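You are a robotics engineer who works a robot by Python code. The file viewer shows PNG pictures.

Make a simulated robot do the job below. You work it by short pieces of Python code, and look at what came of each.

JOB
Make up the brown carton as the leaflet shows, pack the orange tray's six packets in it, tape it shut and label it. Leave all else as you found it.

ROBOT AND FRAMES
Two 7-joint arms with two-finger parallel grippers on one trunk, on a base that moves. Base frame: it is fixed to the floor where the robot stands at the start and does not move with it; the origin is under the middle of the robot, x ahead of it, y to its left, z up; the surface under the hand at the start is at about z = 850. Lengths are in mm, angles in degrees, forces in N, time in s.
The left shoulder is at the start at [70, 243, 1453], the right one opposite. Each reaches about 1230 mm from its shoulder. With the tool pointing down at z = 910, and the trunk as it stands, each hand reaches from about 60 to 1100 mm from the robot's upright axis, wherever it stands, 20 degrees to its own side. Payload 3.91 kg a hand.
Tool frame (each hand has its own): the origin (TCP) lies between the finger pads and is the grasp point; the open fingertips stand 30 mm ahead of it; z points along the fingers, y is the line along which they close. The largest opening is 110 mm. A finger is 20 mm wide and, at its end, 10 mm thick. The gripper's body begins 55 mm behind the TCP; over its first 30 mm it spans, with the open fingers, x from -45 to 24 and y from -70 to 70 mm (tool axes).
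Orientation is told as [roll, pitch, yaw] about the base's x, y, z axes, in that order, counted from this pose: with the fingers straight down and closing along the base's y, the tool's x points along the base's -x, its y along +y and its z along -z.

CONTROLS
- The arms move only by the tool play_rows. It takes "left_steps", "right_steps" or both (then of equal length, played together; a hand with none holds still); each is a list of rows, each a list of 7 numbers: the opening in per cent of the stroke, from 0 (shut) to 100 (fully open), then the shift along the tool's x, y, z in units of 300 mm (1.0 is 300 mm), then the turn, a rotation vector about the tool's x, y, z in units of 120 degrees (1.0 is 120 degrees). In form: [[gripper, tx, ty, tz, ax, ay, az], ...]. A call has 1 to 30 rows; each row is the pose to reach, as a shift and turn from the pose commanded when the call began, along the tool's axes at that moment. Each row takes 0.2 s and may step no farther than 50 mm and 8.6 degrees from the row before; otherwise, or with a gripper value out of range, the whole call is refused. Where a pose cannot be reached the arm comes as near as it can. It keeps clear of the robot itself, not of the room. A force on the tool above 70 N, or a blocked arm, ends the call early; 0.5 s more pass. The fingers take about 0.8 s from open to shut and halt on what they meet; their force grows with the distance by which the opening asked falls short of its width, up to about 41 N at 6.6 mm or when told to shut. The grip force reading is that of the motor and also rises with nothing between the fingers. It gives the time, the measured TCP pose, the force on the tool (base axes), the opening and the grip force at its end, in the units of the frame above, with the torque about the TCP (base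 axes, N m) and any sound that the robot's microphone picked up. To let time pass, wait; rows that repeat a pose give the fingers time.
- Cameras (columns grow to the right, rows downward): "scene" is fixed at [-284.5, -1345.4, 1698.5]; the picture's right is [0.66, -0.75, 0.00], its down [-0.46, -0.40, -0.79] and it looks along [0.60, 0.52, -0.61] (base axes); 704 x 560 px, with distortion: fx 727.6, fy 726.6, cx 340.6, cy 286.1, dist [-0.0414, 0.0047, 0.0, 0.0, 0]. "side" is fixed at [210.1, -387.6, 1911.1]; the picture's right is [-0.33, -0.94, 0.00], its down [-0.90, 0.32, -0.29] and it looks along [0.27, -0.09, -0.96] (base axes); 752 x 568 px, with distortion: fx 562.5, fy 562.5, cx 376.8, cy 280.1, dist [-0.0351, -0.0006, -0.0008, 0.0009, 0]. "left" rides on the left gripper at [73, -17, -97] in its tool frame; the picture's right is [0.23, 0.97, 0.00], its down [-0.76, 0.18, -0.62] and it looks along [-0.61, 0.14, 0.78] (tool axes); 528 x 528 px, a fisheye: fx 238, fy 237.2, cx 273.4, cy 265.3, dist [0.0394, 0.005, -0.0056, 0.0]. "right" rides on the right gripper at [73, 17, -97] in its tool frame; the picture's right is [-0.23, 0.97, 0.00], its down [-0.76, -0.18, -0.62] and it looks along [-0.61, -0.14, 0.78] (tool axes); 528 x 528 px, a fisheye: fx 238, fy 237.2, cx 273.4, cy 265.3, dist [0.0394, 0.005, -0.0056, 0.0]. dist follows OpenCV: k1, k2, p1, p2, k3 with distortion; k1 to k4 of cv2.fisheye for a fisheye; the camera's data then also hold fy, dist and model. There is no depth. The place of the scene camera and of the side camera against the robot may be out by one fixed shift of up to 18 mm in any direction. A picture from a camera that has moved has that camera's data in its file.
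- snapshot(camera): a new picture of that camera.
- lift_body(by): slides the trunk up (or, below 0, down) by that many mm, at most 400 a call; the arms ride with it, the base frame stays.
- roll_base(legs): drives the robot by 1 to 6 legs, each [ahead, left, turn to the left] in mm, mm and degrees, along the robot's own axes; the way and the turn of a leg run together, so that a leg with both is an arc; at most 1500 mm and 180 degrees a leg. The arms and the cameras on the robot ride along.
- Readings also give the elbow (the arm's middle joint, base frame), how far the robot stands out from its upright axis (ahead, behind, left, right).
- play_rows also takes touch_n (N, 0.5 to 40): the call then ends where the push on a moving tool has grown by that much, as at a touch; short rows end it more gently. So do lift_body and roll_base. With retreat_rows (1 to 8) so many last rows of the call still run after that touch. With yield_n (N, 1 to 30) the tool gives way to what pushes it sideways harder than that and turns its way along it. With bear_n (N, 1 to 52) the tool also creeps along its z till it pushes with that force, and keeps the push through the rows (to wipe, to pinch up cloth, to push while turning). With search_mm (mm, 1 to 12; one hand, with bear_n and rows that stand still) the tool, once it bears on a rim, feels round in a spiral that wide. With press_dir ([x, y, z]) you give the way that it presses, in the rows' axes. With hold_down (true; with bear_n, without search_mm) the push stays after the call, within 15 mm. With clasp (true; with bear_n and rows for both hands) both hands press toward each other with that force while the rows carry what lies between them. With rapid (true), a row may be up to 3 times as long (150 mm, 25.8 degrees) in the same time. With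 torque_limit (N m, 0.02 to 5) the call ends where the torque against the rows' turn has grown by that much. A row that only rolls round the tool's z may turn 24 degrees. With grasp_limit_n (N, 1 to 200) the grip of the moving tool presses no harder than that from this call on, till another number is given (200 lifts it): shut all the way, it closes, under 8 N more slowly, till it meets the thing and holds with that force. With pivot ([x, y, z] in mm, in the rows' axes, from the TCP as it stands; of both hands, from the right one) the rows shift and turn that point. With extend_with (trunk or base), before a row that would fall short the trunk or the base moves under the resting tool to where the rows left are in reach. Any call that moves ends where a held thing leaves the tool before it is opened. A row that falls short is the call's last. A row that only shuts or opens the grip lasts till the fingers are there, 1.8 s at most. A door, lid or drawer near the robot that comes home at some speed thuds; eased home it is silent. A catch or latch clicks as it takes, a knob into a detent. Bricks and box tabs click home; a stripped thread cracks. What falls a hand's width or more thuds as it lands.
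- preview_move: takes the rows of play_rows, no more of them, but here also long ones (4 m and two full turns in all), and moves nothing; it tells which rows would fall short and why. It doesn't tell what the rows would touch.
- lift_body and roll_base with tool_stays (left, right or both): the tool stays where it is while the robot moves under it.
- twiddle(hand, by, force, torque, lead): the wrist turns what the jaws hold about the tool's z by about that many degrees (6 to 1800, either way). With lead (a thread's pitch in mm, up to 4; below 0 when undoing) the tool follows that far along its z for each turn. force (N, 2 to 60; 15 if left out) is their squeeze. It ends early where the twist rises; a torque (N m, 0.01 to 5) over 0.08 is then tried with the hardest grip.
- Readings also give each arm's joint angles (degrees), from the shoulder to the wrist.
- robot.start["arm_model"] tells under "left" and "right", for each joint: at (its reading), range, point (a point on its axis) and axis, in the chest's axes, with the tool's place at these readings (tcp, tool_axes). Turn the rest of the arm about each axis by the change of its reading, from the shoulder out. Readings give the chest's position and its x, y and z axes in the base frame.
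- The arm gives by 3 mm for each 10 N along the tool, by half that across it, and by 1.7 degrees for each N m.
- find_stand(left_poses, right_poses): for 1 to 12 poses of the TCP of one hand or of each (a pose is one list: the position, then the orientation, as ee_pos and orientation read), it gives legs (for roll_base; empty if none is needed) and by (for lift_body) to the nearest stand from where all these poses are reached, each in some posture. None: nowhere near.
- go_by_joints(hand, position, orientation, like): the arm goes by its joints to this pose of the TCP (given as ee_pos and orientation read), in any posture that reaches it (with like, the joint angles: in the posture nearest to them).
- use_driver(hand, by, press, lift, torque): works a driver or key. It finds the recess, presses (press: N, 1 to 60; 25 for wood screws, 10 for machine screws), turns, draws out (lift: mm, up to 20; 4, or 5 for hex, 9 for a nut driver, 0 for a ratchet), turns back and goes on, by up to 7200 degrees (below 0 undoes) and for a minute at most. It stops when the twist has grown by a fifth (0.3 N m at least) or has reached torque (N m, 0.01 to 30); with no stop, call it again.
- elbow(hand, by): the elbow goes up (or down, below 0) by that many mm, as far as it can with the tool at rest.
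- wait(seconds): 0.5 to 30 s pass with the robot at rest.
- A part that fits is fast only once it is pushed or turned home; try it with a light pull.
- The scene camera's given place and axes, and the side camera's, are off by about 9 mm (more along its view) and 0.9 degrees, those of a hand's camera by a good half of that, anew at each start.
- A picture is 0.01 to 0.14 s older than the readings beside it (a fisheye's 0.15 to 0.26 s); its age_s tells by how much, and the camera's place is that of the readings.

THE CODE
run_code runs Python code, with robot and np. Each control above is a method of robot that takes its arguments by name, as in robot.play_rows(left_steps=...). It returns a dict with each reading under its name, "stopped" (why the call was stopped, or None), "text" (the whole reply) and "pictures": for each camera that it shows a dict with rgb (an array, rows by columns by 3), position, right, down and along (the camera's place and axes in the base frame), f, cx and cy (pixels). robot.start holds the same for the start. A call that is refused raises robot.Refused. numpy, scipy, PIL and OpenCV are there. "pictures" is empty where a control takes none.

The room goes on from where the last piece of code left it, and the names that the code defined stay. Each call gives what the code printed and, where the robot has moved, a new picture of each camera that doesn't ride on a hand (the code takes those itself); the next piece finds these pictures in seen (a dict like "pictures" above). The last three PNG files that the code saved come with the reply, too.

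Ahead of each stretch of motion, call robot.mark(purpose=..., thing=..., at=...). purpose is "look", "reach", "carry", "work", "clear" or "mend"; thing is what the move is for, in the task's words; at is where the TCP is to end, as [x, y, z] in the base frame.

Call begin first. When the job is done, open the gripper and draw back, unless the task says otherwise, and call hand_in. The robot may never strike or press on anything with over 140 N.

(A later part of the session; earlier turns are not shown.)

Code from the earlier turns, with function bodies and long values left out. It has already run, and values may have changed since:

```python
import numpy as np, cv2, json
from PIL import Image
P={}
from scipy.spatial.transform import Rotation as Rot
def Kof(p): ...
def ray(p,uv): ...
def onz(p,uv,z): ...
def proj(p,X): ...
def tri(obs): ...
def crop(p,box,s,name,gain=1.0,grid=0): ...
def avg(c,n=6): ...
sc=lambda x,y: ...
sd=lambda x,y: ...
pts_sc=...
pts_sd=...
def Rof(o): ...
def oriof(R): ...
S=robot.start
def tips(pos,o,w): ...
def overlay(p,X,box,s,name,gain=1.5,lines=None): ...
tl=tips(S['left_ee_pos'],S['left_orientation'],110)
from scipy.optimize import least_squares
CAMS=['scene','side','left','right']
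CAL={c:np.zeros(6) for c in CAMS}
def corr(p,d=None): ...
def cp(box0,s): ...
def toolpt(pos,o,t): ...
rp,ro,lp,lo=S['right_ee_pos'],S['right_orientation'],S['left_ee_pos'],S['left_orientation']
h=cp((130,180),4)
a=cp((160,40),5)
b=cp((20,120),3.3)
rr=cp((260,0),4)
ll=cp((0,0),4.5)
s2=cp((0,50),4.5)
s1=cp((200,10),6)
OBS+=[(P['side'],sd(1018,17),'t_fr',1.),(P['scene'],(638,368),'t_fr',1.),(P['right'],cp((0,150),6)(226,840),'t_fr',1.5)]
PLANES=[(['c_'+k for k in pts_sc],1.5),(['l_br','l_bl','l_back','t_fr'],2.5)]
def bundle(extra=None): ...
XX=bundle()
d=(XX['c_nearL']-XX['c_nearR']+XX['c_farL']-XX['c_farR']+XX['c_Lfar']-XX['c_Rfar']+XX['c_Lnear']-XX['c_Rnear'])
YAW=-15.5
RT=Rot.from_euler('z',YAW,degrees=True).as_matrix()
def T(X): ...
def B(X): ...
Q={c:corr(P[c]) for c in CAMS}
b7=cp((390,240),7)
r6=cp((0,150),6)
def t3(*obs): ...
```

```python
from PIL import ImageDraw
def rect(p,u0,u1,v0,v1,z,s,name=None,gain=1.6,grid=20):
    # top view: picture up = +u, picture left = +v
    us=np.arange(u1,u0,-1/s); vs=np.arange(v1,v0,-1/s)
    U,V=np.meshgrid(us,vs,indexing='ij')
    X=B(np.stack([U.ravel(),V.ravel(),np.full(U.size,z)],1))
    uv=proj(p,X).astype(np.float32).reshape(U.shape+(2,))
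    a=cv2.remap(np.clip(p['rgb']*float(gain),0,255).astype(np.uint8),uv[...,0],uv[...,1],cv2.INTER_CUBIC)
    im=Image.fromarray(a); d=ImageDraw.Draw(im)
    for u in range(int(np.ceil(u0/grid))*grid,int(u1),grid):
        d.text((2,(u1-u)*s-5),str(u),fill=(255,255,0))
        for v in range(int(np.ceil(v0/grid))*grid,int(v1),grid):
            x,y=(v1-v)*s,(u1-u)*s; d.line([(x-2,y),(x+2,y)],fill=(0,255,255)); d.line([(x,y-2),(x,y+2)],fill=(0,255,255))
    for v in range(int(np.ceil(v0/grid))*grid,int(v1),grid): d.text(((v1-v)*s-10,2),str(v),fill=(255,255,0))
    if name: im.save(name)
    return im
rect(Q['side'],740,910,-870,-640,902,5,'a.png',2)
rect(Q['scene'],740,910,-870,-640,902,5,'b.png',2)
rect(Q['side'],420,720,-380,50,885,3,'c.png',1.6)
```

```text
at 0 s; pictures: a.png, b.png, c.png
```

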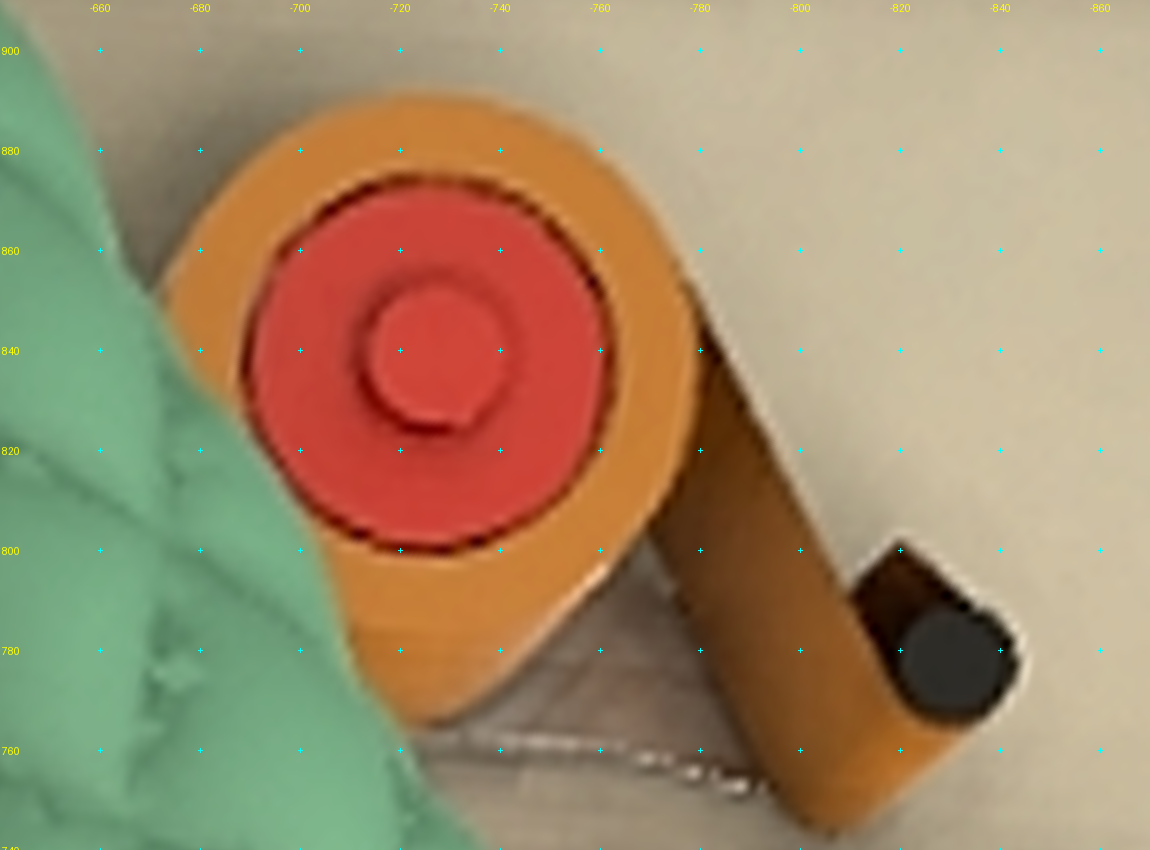

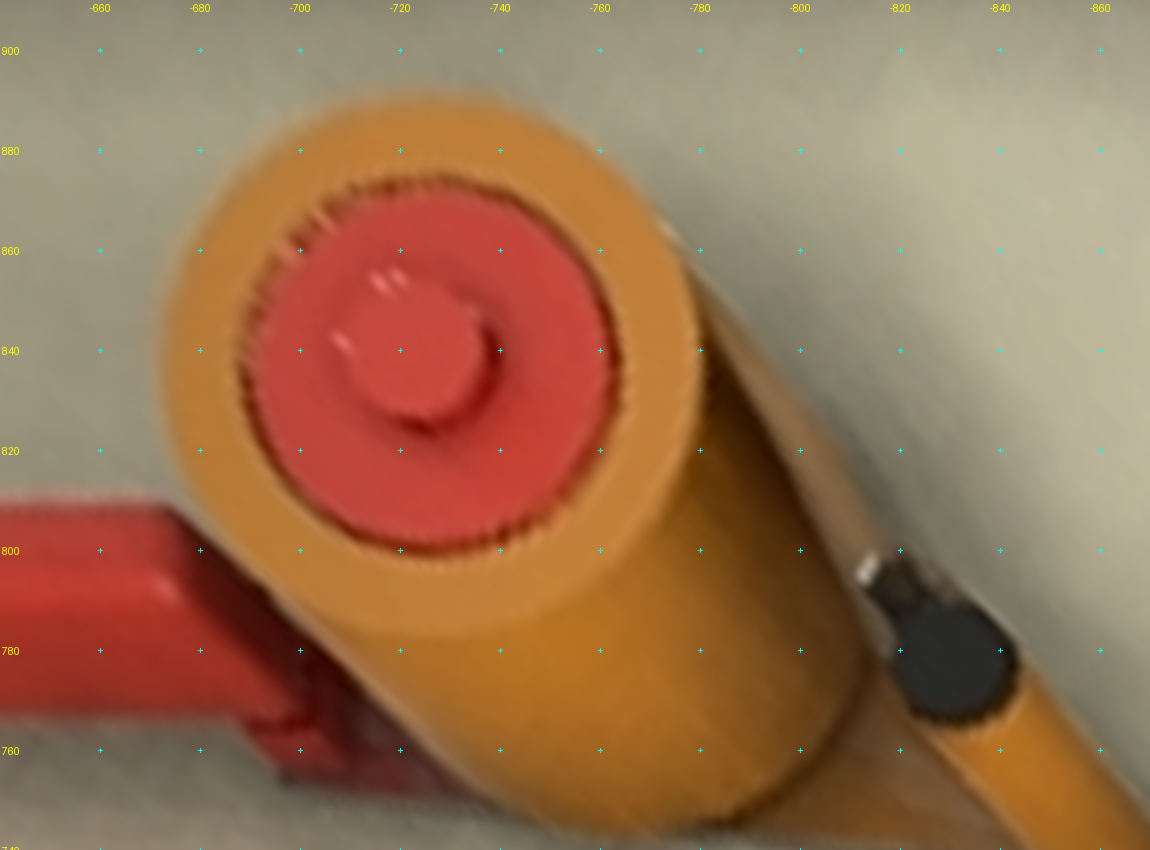

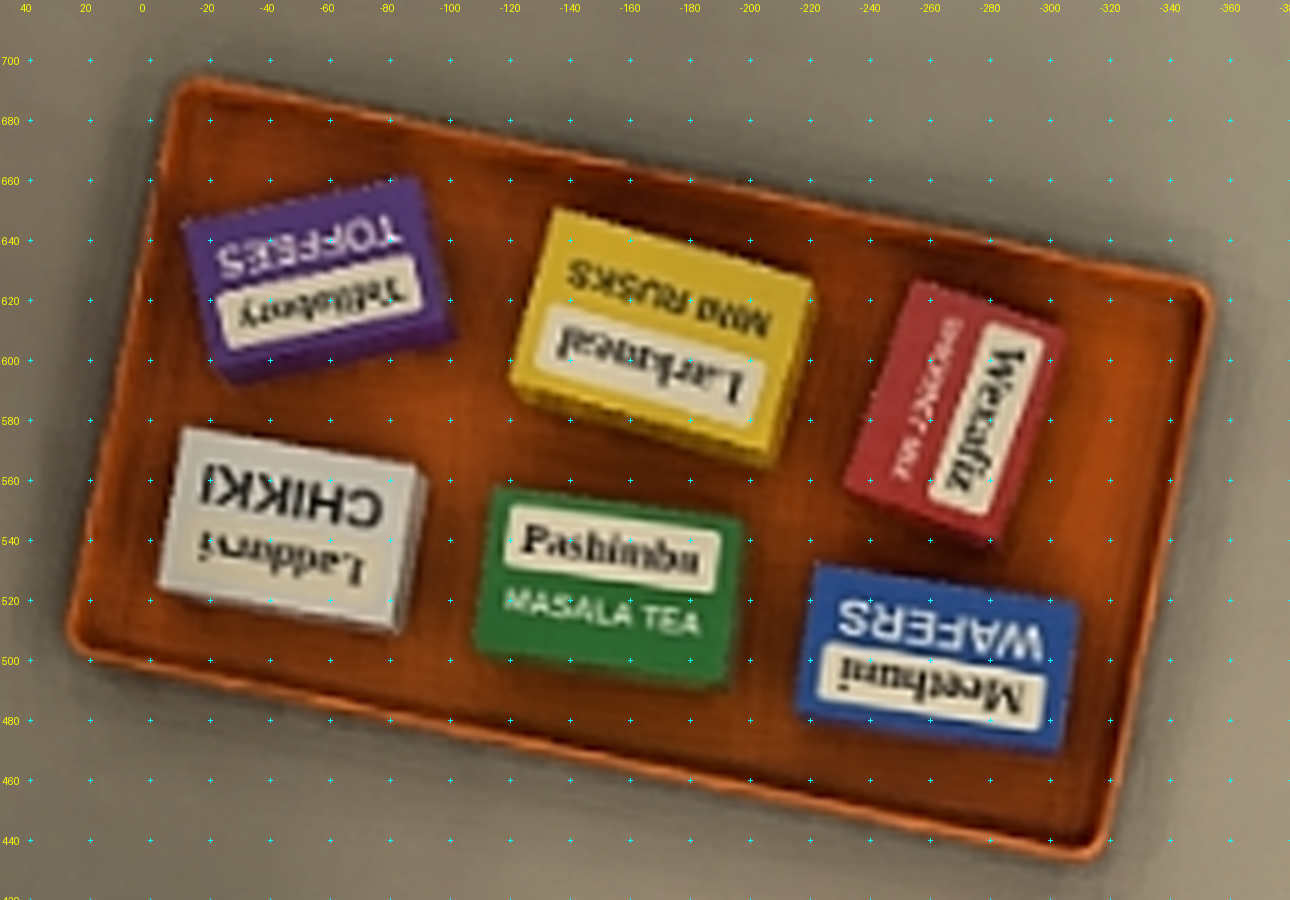

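```python
AM=S['arm_model']
def fk(side,q,full=False):
    m=AM[side]; R=np.eye(3); t=np.zeros(3); pts=[]; axs=[]
    for i in range(7):
        p=np.array(m['point'][i]); a=np.array(m['axis'][i]); a=a/np.linalg.norm(a)
        pts.append(R@p+t); axs.append(R@a)
        Ri=Rot.from_rotvec(a*np.radians(q[i]-m['at'][i])).as_matrix()
        t=R@(p-Ri@p)+t; R=R@Ri
    P_=R@np.array(m['tcp'])+t; RR=R@np.array(m['tool_axes']).T
    return (P_,RR,np.array(pts),np.array(axs)) if full else (P_,RR)
ST=dict(S)   # latest readings
def upd(r):
    for k,v in r.items():
        if k not in('pictures',): ST[k]=v
    return r
def pose(side): return T(ST[side+'_ee_pos']), RT.T@Rof(ST[side+'_orientation'])
def force(side): return T(ST[side+'_ft_force'])
def RZ(z,y):
    # tool frame in table axes from its z and (rough) y
    z=np.array(z,float); z/=np.linalg.norm(z); y=np.array(y,float); y=y-z*(y@z); y/=np.linalg.norm(y)
    return np.stack([np.cross(y,z),y,z],1)
def rot(ax,deg):
    ax={'u':[1,0,0],'v':[0,1,0],'z':[0,0,1]}.get(ax,ax) if isinstance(ax,str) else ax
    ax=np.array(ax,float); return Rot.from_rotvec(ax/np.linalg.norm(ax)*np.radians(deg)).as_matrix()
DOWN=RZ([0,0,-1],[0,1,0])
def chest_now(): return T(ST['chest position']), RT.T@np.array(ST['chest axes']).T
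def ikstep(side,q,p,R,ch,it=30,null=0.0):
    cp_,cR=ch; pt=cR.T@(np.array(p)-cp_); Rt=cR.T@R; q=np.array(q,float); rg=np.array(AM[side]['range'])
    mid=rg.mean(1); half=(rg[:,1]-rg[:,0])/2
    for i in range(it):
        P_,RR,pts,axs=fk(side,q,True)
        e=np.r_[(pt-P_)/300,Rot.from_matrix(Rt@RR.T).as_rotvec()]
        if np.linalg.norm(e)<1e-3 and i>2: break
        J=np.r_[np.cross(axs,P_-pts).T/300,axs.T]
        Ji=J.T@np.linalg.inv(J@J.T+1e-3*np.eye(6))
        g=-((q-mid)/half)**5
        dq=Ji@e+(np.eye(7)-Ji@J)@g*null
        dq*=min(1,0.3/np.abs(dq).max())
        q=np.clip(q+np.degrees(dq),rg[:,0],rg[:,1])
    P_,RR,pts,axs=fk(side,q,True)
    return q,np.linalg.norm(pt-P_),np.degrees(np.linalg.norm(Rot.from_matrix(Rt@RR.T).as_rotvec())),pts@cR.T+cp_
from scipy.spatial.transform import Slerp
def interp(p0,R0_,p1,R1,t):
    return p0+(p1-p0)*t, Rot.from_rotvec(Rot.from_matrix(R1@R0_.T).as_rotvec()*t).as_matrix()@R0_
def sim(side,wps,ch,q=None,verbose=True):
    q=np.array(ST[side+'_joint angles'] if q is None else q,float)
    P_,RR=fk(side,q); p0=ch[1]@P_+ch[0]; R_=ch[1]@RR
    for w in wps:
        name,p1,R1=w; p1=np.array(p1,float)
        n=int(max(np.linalg.norm(p1-p0)/50,np.degrees(np.linalg.norm(Rot.from_matrix(R1@R_.T).as_rotvec()))/10))+1; we=0;wr=0
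        for i in range(1,n+1):
            p,R=interp(p0,R_,p1,R1,i/n); q,e,er,pts=ikstep(side,q,p,R,ch,12,0.1); we=max(we,e);wr=max(wr,er)
        if verbose: print(f"{name:10s} q{np.round(q).astype(int)} err {e:.0f},{er:.0f} worst {we:.0f},{wr:.0f} elbow {np.round(pts[3]).astype(int)} wrist {np.round(pts[5]).astype(int)}")
        p0,R_=p1,R1
    return q
ch=chest_now()
for s in('left','right'):
    P_,RR=fk(s,ST[s+'_joint angles']); print(ch[1]@P_+ch[0],pose(s)[0])
def chest_at(u,v,z,yaw=0): return np.array([u+10,v-7,z]),rot('z',yaw)
for bu,bz in((-60,1452),(-60,1350)):
  CH=chest_at(bu,-620,bz); print(bu,bz)
  FWD=lambda a: rot('v',-a)@DOWN   # tool leaning to point forward by a
  GUN=lambda beta: RZ([0,1,0],rot('v',beta)@np.array([0,0,1.]))
  print('right')
  q=sim('right',[('push0',(600,-925,885),rot('u',20)@DOWN),('push1',(600,-720,1030),rot('u',20)@DOWN),('flap',(490,-726,940),FWD(60)),('stand',(680,-620,1100),rot('z',90)@FWD(-30)),('down',(680,-620,1100),DOWN),('gun',(810,-600,890),rot('z',90)@DOWN),
   ('far110',(780,-630,1200),GUN(110)),('top45',(500,-630,1200),GUN(45)),('near0',(200,-630,1020),GUN(0))],CH)
  print('left')
  q=sim('left',[('push0',(600,-445,875),rot('u',-45)@DOWN),('flap',(490,-466,940),FWD(60)),('stand',(420,-620,1100),rot('z',90)@FWD(-30)),('down',(450,-620,1100),DOWN),('tray',(620,-50,890),DOWN),('label',(800,280,930),FWD(60))],CH)
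```

```text
[ 713.9  155.4 1030.8] [ 723.8  155.2 1024.5]
[ 780.7 -463.8  994.8] [ 791.1 -466.8  987.1]
-60 1452
right
push0      q[ 17  44 -33 101  63 -81  30] err 0,0 worst 0,0 elbow [  159 -1226  1080] wrist [ 600 -990 1063]
push1      q[ 33  35 -46 112  62 -91  54] err 0,0 worst 0,0 elbow [  282 -1151  1085] wrist [ 600 -785 1208]
flap       q[ 13  40 -63 125 -28 -74  76] err 0,0 worst 0,0 elbow [  127 -1186  1035] wrist [ 326 -726 1035]
stand      q[  76   18  -92   92   68 -113  -16] err 0,0 worst 0,0 elbow [ 518 -995 1326] wrist [ 680 -525 1265]
down       q[ 77  27 -91  99  78 -84  72] err 0,0 worst 0,0 elbow [  492 -1081  1346] wrist [ 680 -620 1290]
gun        q[ 68  13 -97  63  76 -70 -36] err 0,0 worst 0,0 elbow [ 504 -955 1257] wrist [ 810 -600 1080]
far110     q[ 70  38 -88  86  -2  42 -87] err 0,0 worst 0,0 elbow [  433 -1165  1306] wrist [ 780 -820 1200]
top45      q[  46   52  -70  124  -32   23 -133] err 0,0 worst 0,0 elbow [  277 -1268  1213] wrist [ 500 -820 1200]
near0      q[ -27   35  -30  134  -79   46 -172] err 0,5 worst 0,5 elbow [ -163 -1164  1036] wrist [ 200 -820 1020]
left
push0      q[ 45  51 -79  97 102 -42  23] err 0,0 worst 0,0 elbow [ 273   19 1196] wrist [ 600 -311 1009]
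flap       q[ 23  49 -75 127 -25 -74  86] err 0,0 worst 0,0 elbow [ 171    5 1106] wrist [ 325 -466 1035]
stand      q[  12   17  -31  134   49 -108  150] err 0,0 worst 0,0 elbow [ 155 -241  949] wrist [ 420 -525 1264]
down       q[  58   32  -79  127   65 -101   91] err 0,0 worst 0,0 elbow [ 422 -127 1209] wrist [ 450 -620 1290]
tray       q[ 53  67 -82  90  75 -64  25] err 0,0 worst 0,0 elbow [ 203  106 1309] wrist [ 620  -50 1080]
label      q[ 35  54 -35  39 125 -26 -69] err 0,0 worst 0,0 elbow [ 228   45 1195] wrist [ 635  280 1025]
-60 1350
right
push0      q[ 21  48 -32 108  69 -86  36] err 0,0 worst 0,0 elbow [  177 -1254  1016] wrist [ 600 -990 1063]
push1      q[ 42  37 -47 116  70 -94  61] err 0,0 worst 0,0 elbow [  328 -1171  1041] wrist [ 600 -785 1208]
flap       q[ 28  44 -72 135 -18 -86  78] err 0,0 worst 0,0 elbow [  216 -1213   994] wrist [ 326 -726 1035]
stand      q[  88   18  -97   95   81 -111  -14] err 0,0 worst 0,0 elbow [ 532 -998 1335] wrist [ 680 -525 1265]
down       q[ 90  28 -98 101  89 -82  73] err 0,0 worst 0,0 elbow [  503 -1084  1356] wrist [ 680 -620 1290]
gun        q[  76   16 -100   72   82  -73  -33] err 0,0 worst 0,0 elbow [ 522 -982 1227] wrist [ 810 -600 1080]
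far110     q[ 84  39 -98  90  10  40 -89] err 0,0 worst 0,0 elbow [  447 -1178  1305] wrist [ 780 -820 1200]
top45      q[  62   55  -79  129  -21   18 -132] err 0,0 worst 0,0 elbow [  315 -1285  1205] wrist [ 500 -820 1200]
near0      q[  -6   53  -51  144  -79   23 -165] err 11,1 worst 11,1 elbow [   -2 -1278  1002] wrist [ 203 -821 1013]
left
push0      q[ 50  55 -78 106 101 -45  32] err 0,0 worst 0,0 elbow [ 273   45 1141] wrist [ 600 -311 1009]
flap       q[ 36  52 -81 136 -16 -83  86] err 0,0 worst 0,0 elbow [ 229   24 1064] wrist [ 325 -466 1035]
stand      q[  29   24  -38  138   64 -106  168] err 0,0 worst 0,0 elbow [ 283 -182  927] wrist [ 420 -525 1264]
down       q[  72   32  -80  130   79 -100   96] err 0,0 worst 0,0 elbow [ 467 -126 1212] wrist [ 450 -620 1290]
tray       q[ 64  72 -87  97  79 -69  27] err 0,0 worst 0,0 elbow [ 188  125 1263] wrist [ 620  -50 1080]
label      q[ 41  65 -52  52 127 -21 -55] err 0,0 worst 0,0 elbow [ 194   99 1176] wrist [ 635  280 1025]
at 0 s; pictures: none, as the robot has not moved
```

```python
im=rect(Q['side'],-400,1000,-1800,400,0,0.5,'a.png',1.5,100)
CH=chest_at(-110,-620,1452)
Y90=rot('z',90)@DOWN
def GUNR(beta,gam=45):
    # handle elevation beta from -u; tool z leans gam from the roller's axis toward the nose
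    h=np.array([-np.cos(np.radians(beta)),0,np.sin(np.radians(beta))]); up=np.array([np.sin(np.radians(beta)),0,np.cos(np.radians(beta))])
    return RZ(np.cos(np.radians(gam))*np.array([0,1.,0])-np.sin(np.radians(gam))*h,-up)
print('right')
RV=lambda a,y: rot('z',y)@rot('v',a)@FWD(80)
q=sim('right',[('push0',(602,-920,882),Y90),('push1',(602,-720,1050),Y90),('flap',(480,-726,960),FWD(80)),('half',(530,-745,1120),RV(60,20)),('stand',(710,-620,1115),RV(90,90)),('fold',(650,-600,1030),Y90),('long',(580,-730,1120),rot('u',35)@Y90),('gun',(810,-640,880),rot('u',-45)@Y90)],CH)
q=sim('right',[('far140',(850,-620,1120),GUNR(140)),('top80',(550,-620,1240),GUNR(80)),('near0',(250,-620,1020),GUNR(0))],CH,q)
print('left')
q=sim('left',[('push0',(602,-445,878),rot('u',-50)@Y90),('flap',(480,-466,960),FWD(80)),('half',(440,-500,1120),RV(60,20)),('stand',(450,-620,1115),RV(90,90)),('fold',(500,-600,1030),rot('v',-25)@Y90),('hold',(480,-620,1070),DOWN),('tray',(620,-50,890),DOWN),('label',(800,280,930),FWD(60))],CH)
```

```text
right
push0      q[ 34  44 -54  96  53 -86 -49] err 0,0 worst 0,0 elbow [  206 -1221  1131] wrist [ 602 -920 1072]
push1      q[  51   34  -63  105   60 -100  -29] err 0,0 worst 0,0 elbow [  333 -1137  1174] wrist [ 602 -720 1240]
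flap       q[ -8  24 -37 120 -53 -47  68] err 0,0 worst 0,0 elbow [  -76 -1062   951] wrist [ 293 -726  993]
half       q[  28   30  -36  126   37 -106   32] err 0,0 worst 0,0 elbow [  212 -1116  1047] wrist [ 469 -767 1298]
stand      q[  69   20  -77   85   66 -103  -28] err 0,0 worst 0,0 elbow [  449 -1014  1282] wrist [ 710 -587 1302]
fold       q[ 64  23 -81  92  67 -89 -23] err 0,0 worst 0,0 elbow [  421 -1045  1240] wrist [ 650 -600 1220]
long       q[ 54  48 -65 111  87 -66 -36] err 0,0 worst 0,0 elbow [  284 -1241  1242] wrist [ 580 -839 1276]
gun        q[  66   -7 -104   30   55  -96  -44] err 0,0 worst 0,0 elbow [ 443 -766 1233] wrist [ 810 -506 1014]
far140     q[  69    4  -56   25  113 -105  -46] err 0,0 worst 0,0 elbow [ 472 -870 1283] wrist [ 953 -754 1206]
top80      q[ 54  40 -58 120  79 -64 -26] err 0,0 worst 0,0 elbow [  325 -1187  1221] wrist [ 527 -754 1372]
near0      q[-18  38 -49 134 -66 -14 -14] err 0,0 worst 0,0 elbow [ -148 -1180  1027] wrist [ 116 -754 1020]
left
push0      q[ 40  47 -68  90 107 -49 105] err 0,0 worst 0,0 elbow [ 225  -11 1157] wrist [ 602 -300 1000]
flap       q[ 34  49 -88 121 -46 -77 101] err 0,0 worst 0,0 elbow [ 177    0 1133] wrist [ 293 -466  993]
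half       q[  43   40  -61  135   40 -112   93] err 0,0 worst 0,0 elbow [ 270  -58 1147] wrist [ 379 -522 1298]
stand      q[  43   29  -58  124   60 -105  167] err 0,0 worst 0,0 elbow [ 310 -145 1113] wrist [ 450 -587 1302]
fold       q[ 40  31 -67 122  26 -98 162] err 0,0 worst 0,0 elbow [ 280 -132 1093] wrist [ 420 -600 1202]
hold       q[ 62  31 -82 117  66 -95  83] err 0,0 worst 0,0 elbow [ 387 -129 1235] wrist [ 480 -620 1260]
tray       q[ 55  63 -83  83  77 -65  22] err 0,0 worst 0,0 elbow [ 191   86 1298] wrist [ 620  -50 1080]
label      q[ 47  45 -33  20 122 -33 -79] err 0,0 worst 0,0 elbow [ 270  -10 1207] wrist [ 635  280 1025]
at 0 s; pictures: a.png
```

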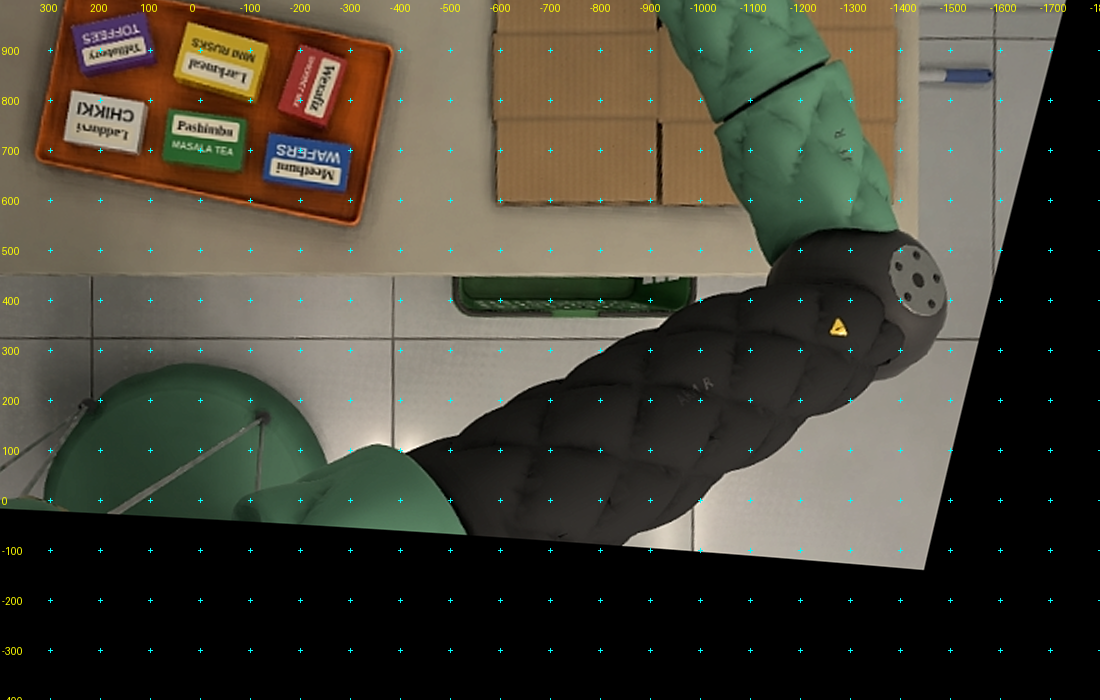

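```python
from scipy.ndimage import gaussian_filter1d
CMD={}; GR={'left':110.,'right':110.}
for s in('left','right'): CMD[s]=pose(s)
def ang(Ra,Rb): return np.degrees(np.linalg.norm(Rot.from_matrix(Rb@Ra.T).as_rotvec()))
def plan(keys,v=42.,w=7.5,sm=0.8,base='meas',gs=30.):
    """keys: {side:[(p,R,width),...]} (None keeps the last). Returns {side:[(p,R,width)...]} one per row."""
    K={}
    for s,ks in keys.items():
        b=base[s] if isinstance(base,dict) else base
        if b=='meas': CMD[s]=pose(s)
        L=[(CMD[s][0],CMD[s][1],GR[s])]
        for k in ks:
            k=(None,None,None) if k is None else tuple(k)+(None,)*(3-len(k))
            L.append((L[-1][0] if k[0] is None else np.array(k[0],float),L[-1][1] if k[1] is None else k[1],L[-1][2] if k[2] is None else float(k[2])))
        K[s]=L
    n=len(next(iter(K.values())))-1; vs=np.broadcast_to(v,(n,)); ws=np.broadcast_to(w,(n,))
    dur=[max(max(np.linalg.norm(L[i+1][0]-L[i][0])/vs[i],ang(L[i][1],L[i+1][1])/ws[i],abs(L[i+1][2]-L[i][2])/gs,1e-3) for L in K.values()) for i in range(n)]
    tt=np.r_[0,np.cumsum(dur)]; pad=1.5*sm; N=max(1,int(np.ceil(tt[-1]+2*pad))); sc_=(N-2*pad)/tt[-1]; tt=tt*sc_+pad
    ts=np.arange(-4*10,(N+4)*10+1)/10; out={}
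    for s,L in K.items():
        pp=np.array([l[0] for l in L]); qq=Rot.from_matrix(np.array([l[1] for l in L])); gg=np.array([l[2] for l in L])
        tc=np.clip(ts,tt[0],tt[-1]); Pp=np.stack([np.interp(tc,tt,pp[:,j]) for j in range(3)],1); G=np.interp(tc,tt,gg)
        Qq=Slerp(tt,qq)(tc).as_quat()
        for i in range(1,len(Qq)):
            if Qq[i]@Qq[i-1]<0: Qq[i]*=-1
        if sm>0: Pp=gaussian_filter1d(Pp,sm*10,axis=0,mode='nearest',truncate=2); Qq=gaussian_filter1d(Qq,sm*10,axis=0,mode='nearest',truncate=2)
        o=[(Pp[40+10*i],Rot.from_quat(Qq[40+10*i]).as_matrix(),G[40+10*i]) for i in range(1,N+1)]
        o[-1]=L[-1]; out[s]=o
    return out
def torows(s,seq):
    p0,R_=CMD[s]
    return [[float(np.clip(g/1.1,0,100))]+(R_.T@(p-p0)/300).tolist()+(np.degrees(Rot.from_matrix(R_.T@R).as_rotvec())/120).tolist() for p,R,g in seq]
def show(sides=('left','right')):
    for s in sides:
        p,R=pose(s); print(f" {s:5s} p{p} z{np.round(R[:,2],2).tolist()} y{np.round(R[:,1],2).tolist()} F{force(s)} M{np.round(T(ST[s+'_moment']),2).tolist()} w{ST[s+'_grip_width']} gf{ST[s+'_gripper_force']} dcmd{p-CMD[s][0]} {ang(R,CMD[s][1]):.1f} q{np.round(ST[s+'_joint angles']).astype(int)} el{np.round(T(ST[s+'_elbow'])).astype(int)}")
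KNOWN=set(k for k in S)|{'pictures'}
def extra(r):
    for ln in r['text'].split('\n'):
        if ln.split(':')[0] not in KNOWN: print('  >',ln[:400])
def preview(pl):
    n=len(next(iter(pl.values()))); idx=list(range(n)) if n<=30 else np.linspace(0,n-1,30).round().astype(int)
    r=robot.preview_move(**{s+'_steps':torows(s,[pl[s][i] for i in idx]) for s in pl}); print('preview',n,'rows:',r['text'][:700]); return r
def run(pl,hold=0,quiet=False,**kw):
    pl={s:q+[q[-1]]*hold for s,q in pl.items()}
    n=len(next(iter(pl.values()))); nc=int(np.ceil(n/30)); cuts=np.linspace(0,n,nc+1).round().astype(int)
    for a,b in zip(cuts[:-1],cuts[1:]):
        r=upd(robot.play_rows(**{s+'_steps':torows(s,pl[s][a:b]) for s in pl},**kw))
        for s in pl:
            GR[s]=pl[s][b-1][2]
            if r['stopped'] or kw.get('bear_n') or kw.get('yield_n'):
                p,R=pose(s); f=R.T@force(s); CMD[s]=(p-R@(f*np.array([.15,.15,.3])),R)
            else: CMD[s]=pl[s][b-1][:2]
        if not quiet or r['stopped']: extra(r)
        if r['stopped']: print('STOPPED:',r['stopped']); break
    if not quiet: print('t',r['t'],'rows',n); show(tuple(pl))
    return r
def go(left=None,right=None,v=42.,w=7.5,sm=0.8,base='meas',hold=0,dry=False,quiet=False,gs=30.,**kw):
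    pl=plan({s:k for s,k in(('left',left),('right',right)) if k is not None},v,w,sm,base,gs)
    return preview(pl) if dry else run(pl,hold,quiet,**kw)
def mark(purpose,thing,at): robot.mark(purpose=purpose,thing=thing,at=[float(x) for x in B(at)])
def snap(c,n=3):
    p=avg(c,n); p['name']=c; return corr(p)
def drive(u,v,hd=0):
    x,y,h=ST['robot x, y, heading']; d=B([u,v,0])[:2]-np.array([x,y]); th=np.radians(hd+YAW-h)
    d=Rot.from_euler('z',-np.radians(h)-th/2).as_matrix()[:2,:2]@d/np.sinc(th/2/np.pi)
    r=upd(robot.roll_base(legs=[[float(d[0]),float(d[1]),float(np.degrees(th))]])); extra(r)
    for s in('left','right'): CMD[s]=pose(s)
    print(r['stopped'],T(list(r['robot x, y, heading'][:2])+[0]),r['robot x, y, heading'][2]-YAW); show(); return r
tp=T([660,-330,1020])
mark('reach','brown carton',(602,-920,900))
go(right=[(tp,RT.T@rot('z',90)@DOWN,60)])
drive(-80,-600)
```

```text
> right joints allow a turn about the tool's z of: [230.0, -130.0]
t 4.2 rows 15
 right p[ 721.5 -141.  1020.4] z[0.0, -0.0, -1.0] y[-0.96, -0.27, 0.0] F[-0.2 -0.1 -0.3] M[-0.03, 0.06, 0.01] w59.8 gf0.0 dcmd[-2.7  0.6  0.4] 0.1 q[ 30  51 -41 114  58 -99 -46] el[ 435 -554 1160]
None [ -76.3 -600.8    0. ] 1.3000000000000007
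 left  p[ 667.4 -631.9 1024.3] z[-0.0, -0.0, -1.0] y[-0.02, 1.0, -0.0] F[-0.7  0.4  0.3] M[0.0, -0.01, -0.03] w110.0 gf0.1 dcmd[0. 0. 0.] 0.0 q[ 73  23 -93  96  73 -82  74] el[ 476 -170 1308]
 right p[ 594.5 -918.4 1021.9] z[0.0, -0.0, -1.0] y[-1.0, -0.02, 0.0] F[-0.2  0.6  0.3] M[0.02, -0.0, 0.05] w59.8 gf0.0 dcmd[0. 0. 0.] 0.0 q[ 30  51 -41 114  58 -99 -46] el[  214 -1248  1157]
at 9 s; pictures: scene, side
```

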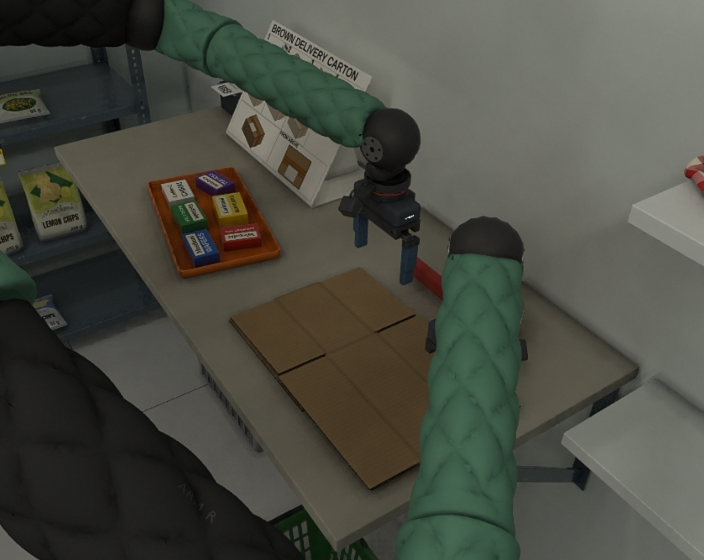

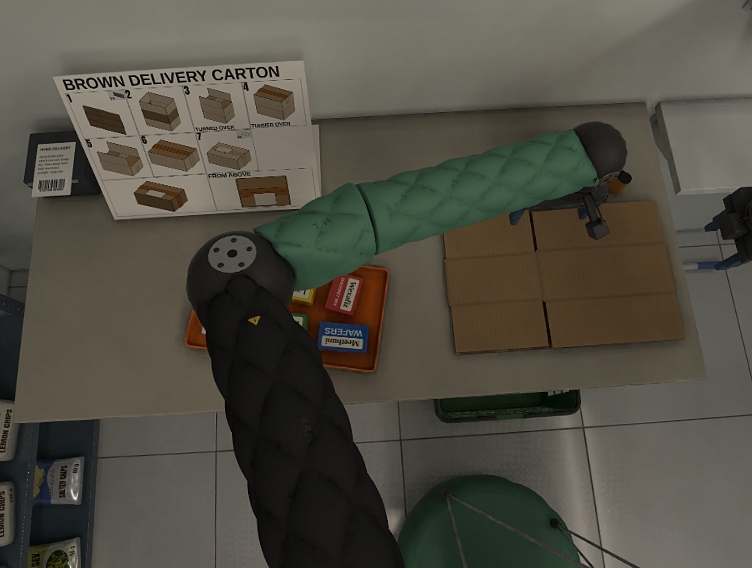

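```python
P1={c:snap(c,8) for c in CAMS}; S1=dict(ST)
crop(P1['left'],(0,0,528,360),2.6,'a.png',1.5,20)
crop(P1['right'],(0,0,528,360),2.6,'b.png',1.5,20)
crop(P1['side'],(15,120,125,210),10,'c.png',1.6,20)
```

```text
at 9 s; pictures: a.png, b.png, c.png
```

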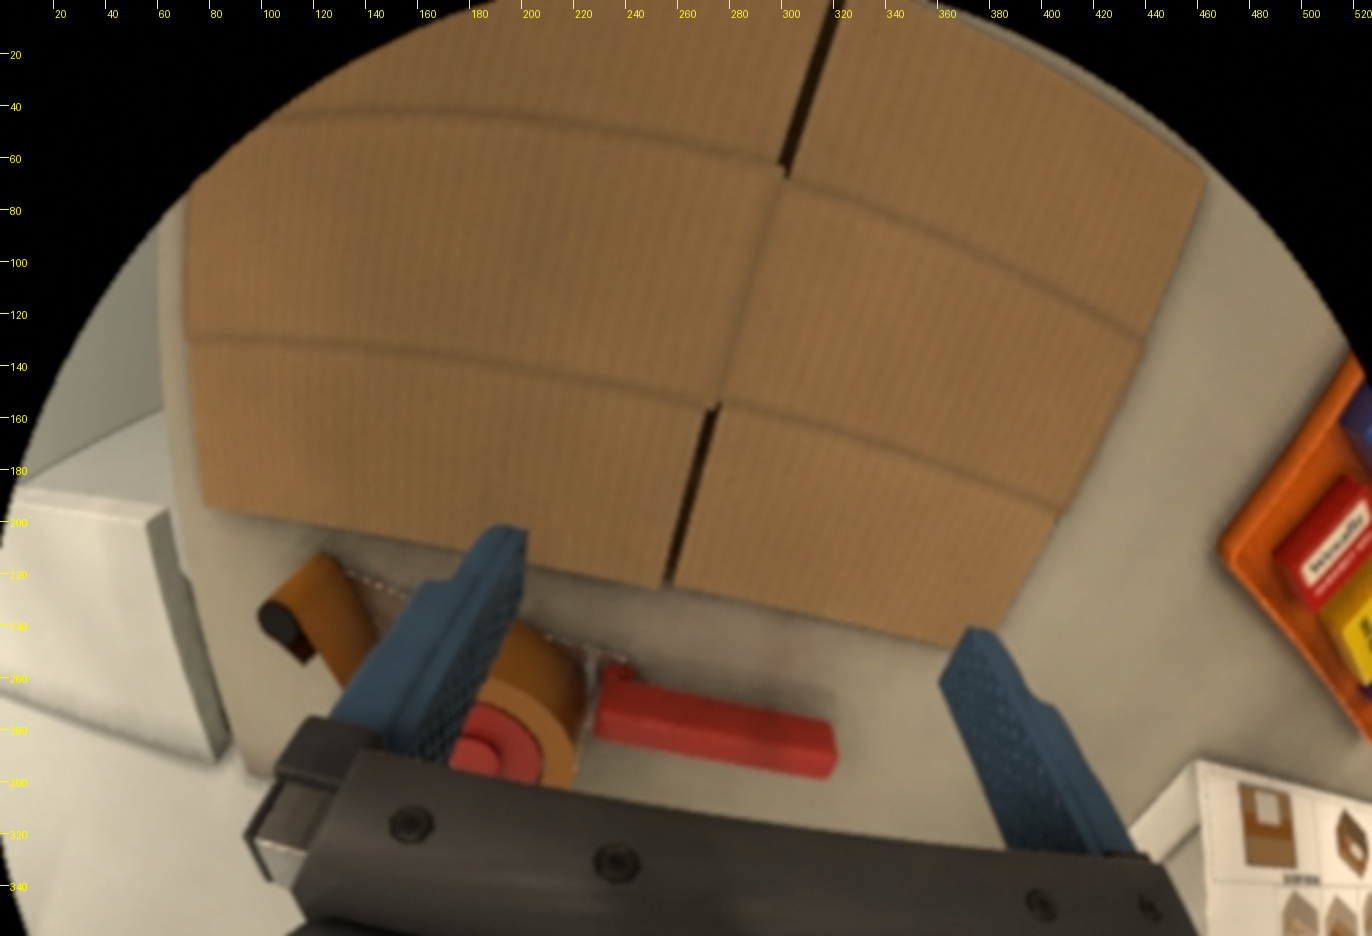

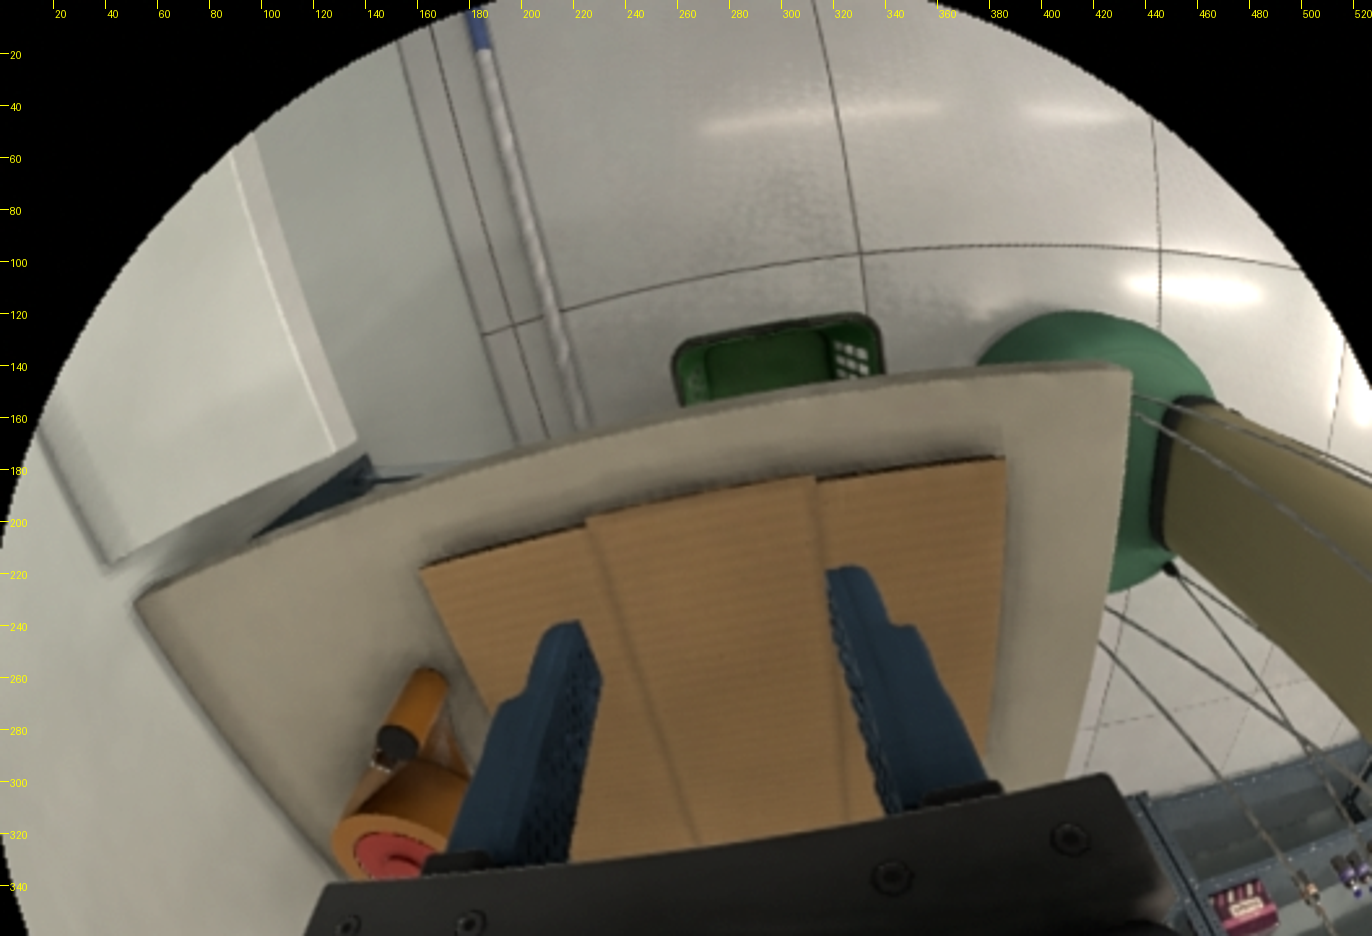

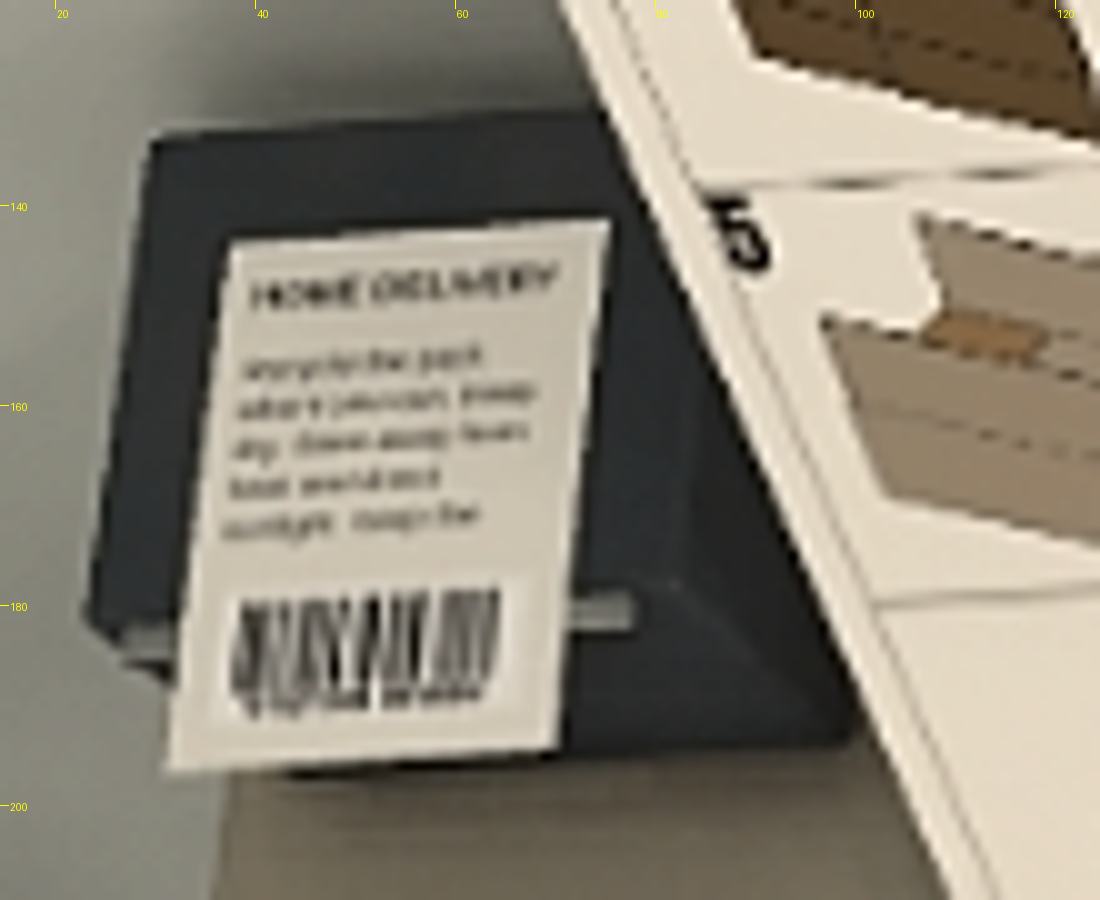

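```python
g=cp((0,0),2.6)
L1=P1['left']['raw'];R1=P1['right']['raw']
OBS+=[(L1,g(205,506),'c_farR',.8),(L1,g(184,341),'c_Rfar',1),(L1,g(1207,173),'c_nearL',.8),(L1,g(1146,342),'c_Lnear',1),(L1,g(1063,514),'c_Lfar',1),(L1,g(784,171),'c_nearslotin',1.5),(L1,g(713,405),'c_farslotin',1.5),(L1,g(667,586),'c_farslotout',1.5),(L1,g(1200,761),'l_br',1),(L1,g(1240,783),'p1',1),(L1,g(1246,865),'p4',1),(L1,g(1290,788),'p2',1),(L1,g(1296,869),'p3',1),(L1,g(278,622),'roller',.8)]
OBS+=[(R1,g(419,570),'c_farR',.8),(R1,g(585,519),'c_Rfar',1),(R1,g(815,477),'c_Rnear',1),(R1,g(1005,460),'c_nearR',.8),(R1,g(135,604),'t_fr',1.5),(R1,g(399,745),'roller',.8),(P['scene'],b7(835,770),'roller',.6),(P['side'],sd(926,350),'roller',.6)]
OBS+=[(R1,g(1132,373),'t_nr',1),(P['scene'],(336,541),'t_nr',1.),(P1['side']['raw'],(707,376),'t_nr',2)]
lp,lo=S1['left_ee_pos'],S1['left_orientation']
XX=bundle()
for k,v in XX.items(): print(k,T(v))
P1={c:corr(P1[c]) for c in CAMS}
crop(P1['left'],(90,200,160,270),14,'a.png',2.5,20)
crop(P1['right'],(120,245,190,325),13,'b.png',2.5,20)
crop(P1['scene'],(140,160,300,290),8,'c.png',1.6,20)
```

```text
side [ 729.  -106.9  994.5] [-1.6  0.4]
left l_br [-1.9 -0.7]
left p2 [0.3 2.6]
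scene [10.62, 13.11, 0.16, -0.55, 0.07, -0.37]
side [0.01, 5.52, 11.98, -0.09, -0.32, -0.12]
left [-8.82, 0.14, -2.07, 0.18, -0.17, -0.04]
right [-1.43, -2.93, -5.16, 0.65, 0.48, 0.08]
c_Lfar [ 647.6 -465.6  857.2]
c_Lnear [ 552.6 -465.9  857.8]
c_Rfar [ 651.7 -905.3  860.7]
c_Rnear [ 549.4 -905.   861. ]
c_farL [ 737.7 -470.1  858.9]
c_farR [ 741.5 -901.6  861. ]
c_farslotin [ 650.9 -644.7  861.7]
c_farslotout [ 738.3 -644.5  862. ]
c_nearL [ 462.8 -469.5  858.9]
c_nearR [ 460.  -900.7  861.3]
c_nearslotin [ 550.3 -643.9  862.3]
c_nearslotout [ 461.8 -644.3  862.9]
hub [ 835.5 -725.3  906.8]
l_back [ 965.7 -230.9  852.3]
l_bl [775.5 190.2 853.5]
l_br [ 775.4 -230.5  852.4]
l_tl [ 924.5  188.1 1115.7]
l_tr [ 923.5 -231.  1114.9]
p1 [ 780.5 -169.2  862.9]
p2 [780.3 -72.4 863.4]
p3 [815.1 -73.3 921.2]
p4 [ 814.7 -169.4  921. ]
p5 [780.5  65.3 865.1]
p6 [793.5  31.5 884.8]
p7 [842.8 -64.  972.9]
roller [ 775.6 -829.6  903.3]
t_fr [ 975.  -939.1  848.3]
t_nr [ 382.4 -935.5  846.3]
at 9 s; pictures: a.png, b.png, c.png
```

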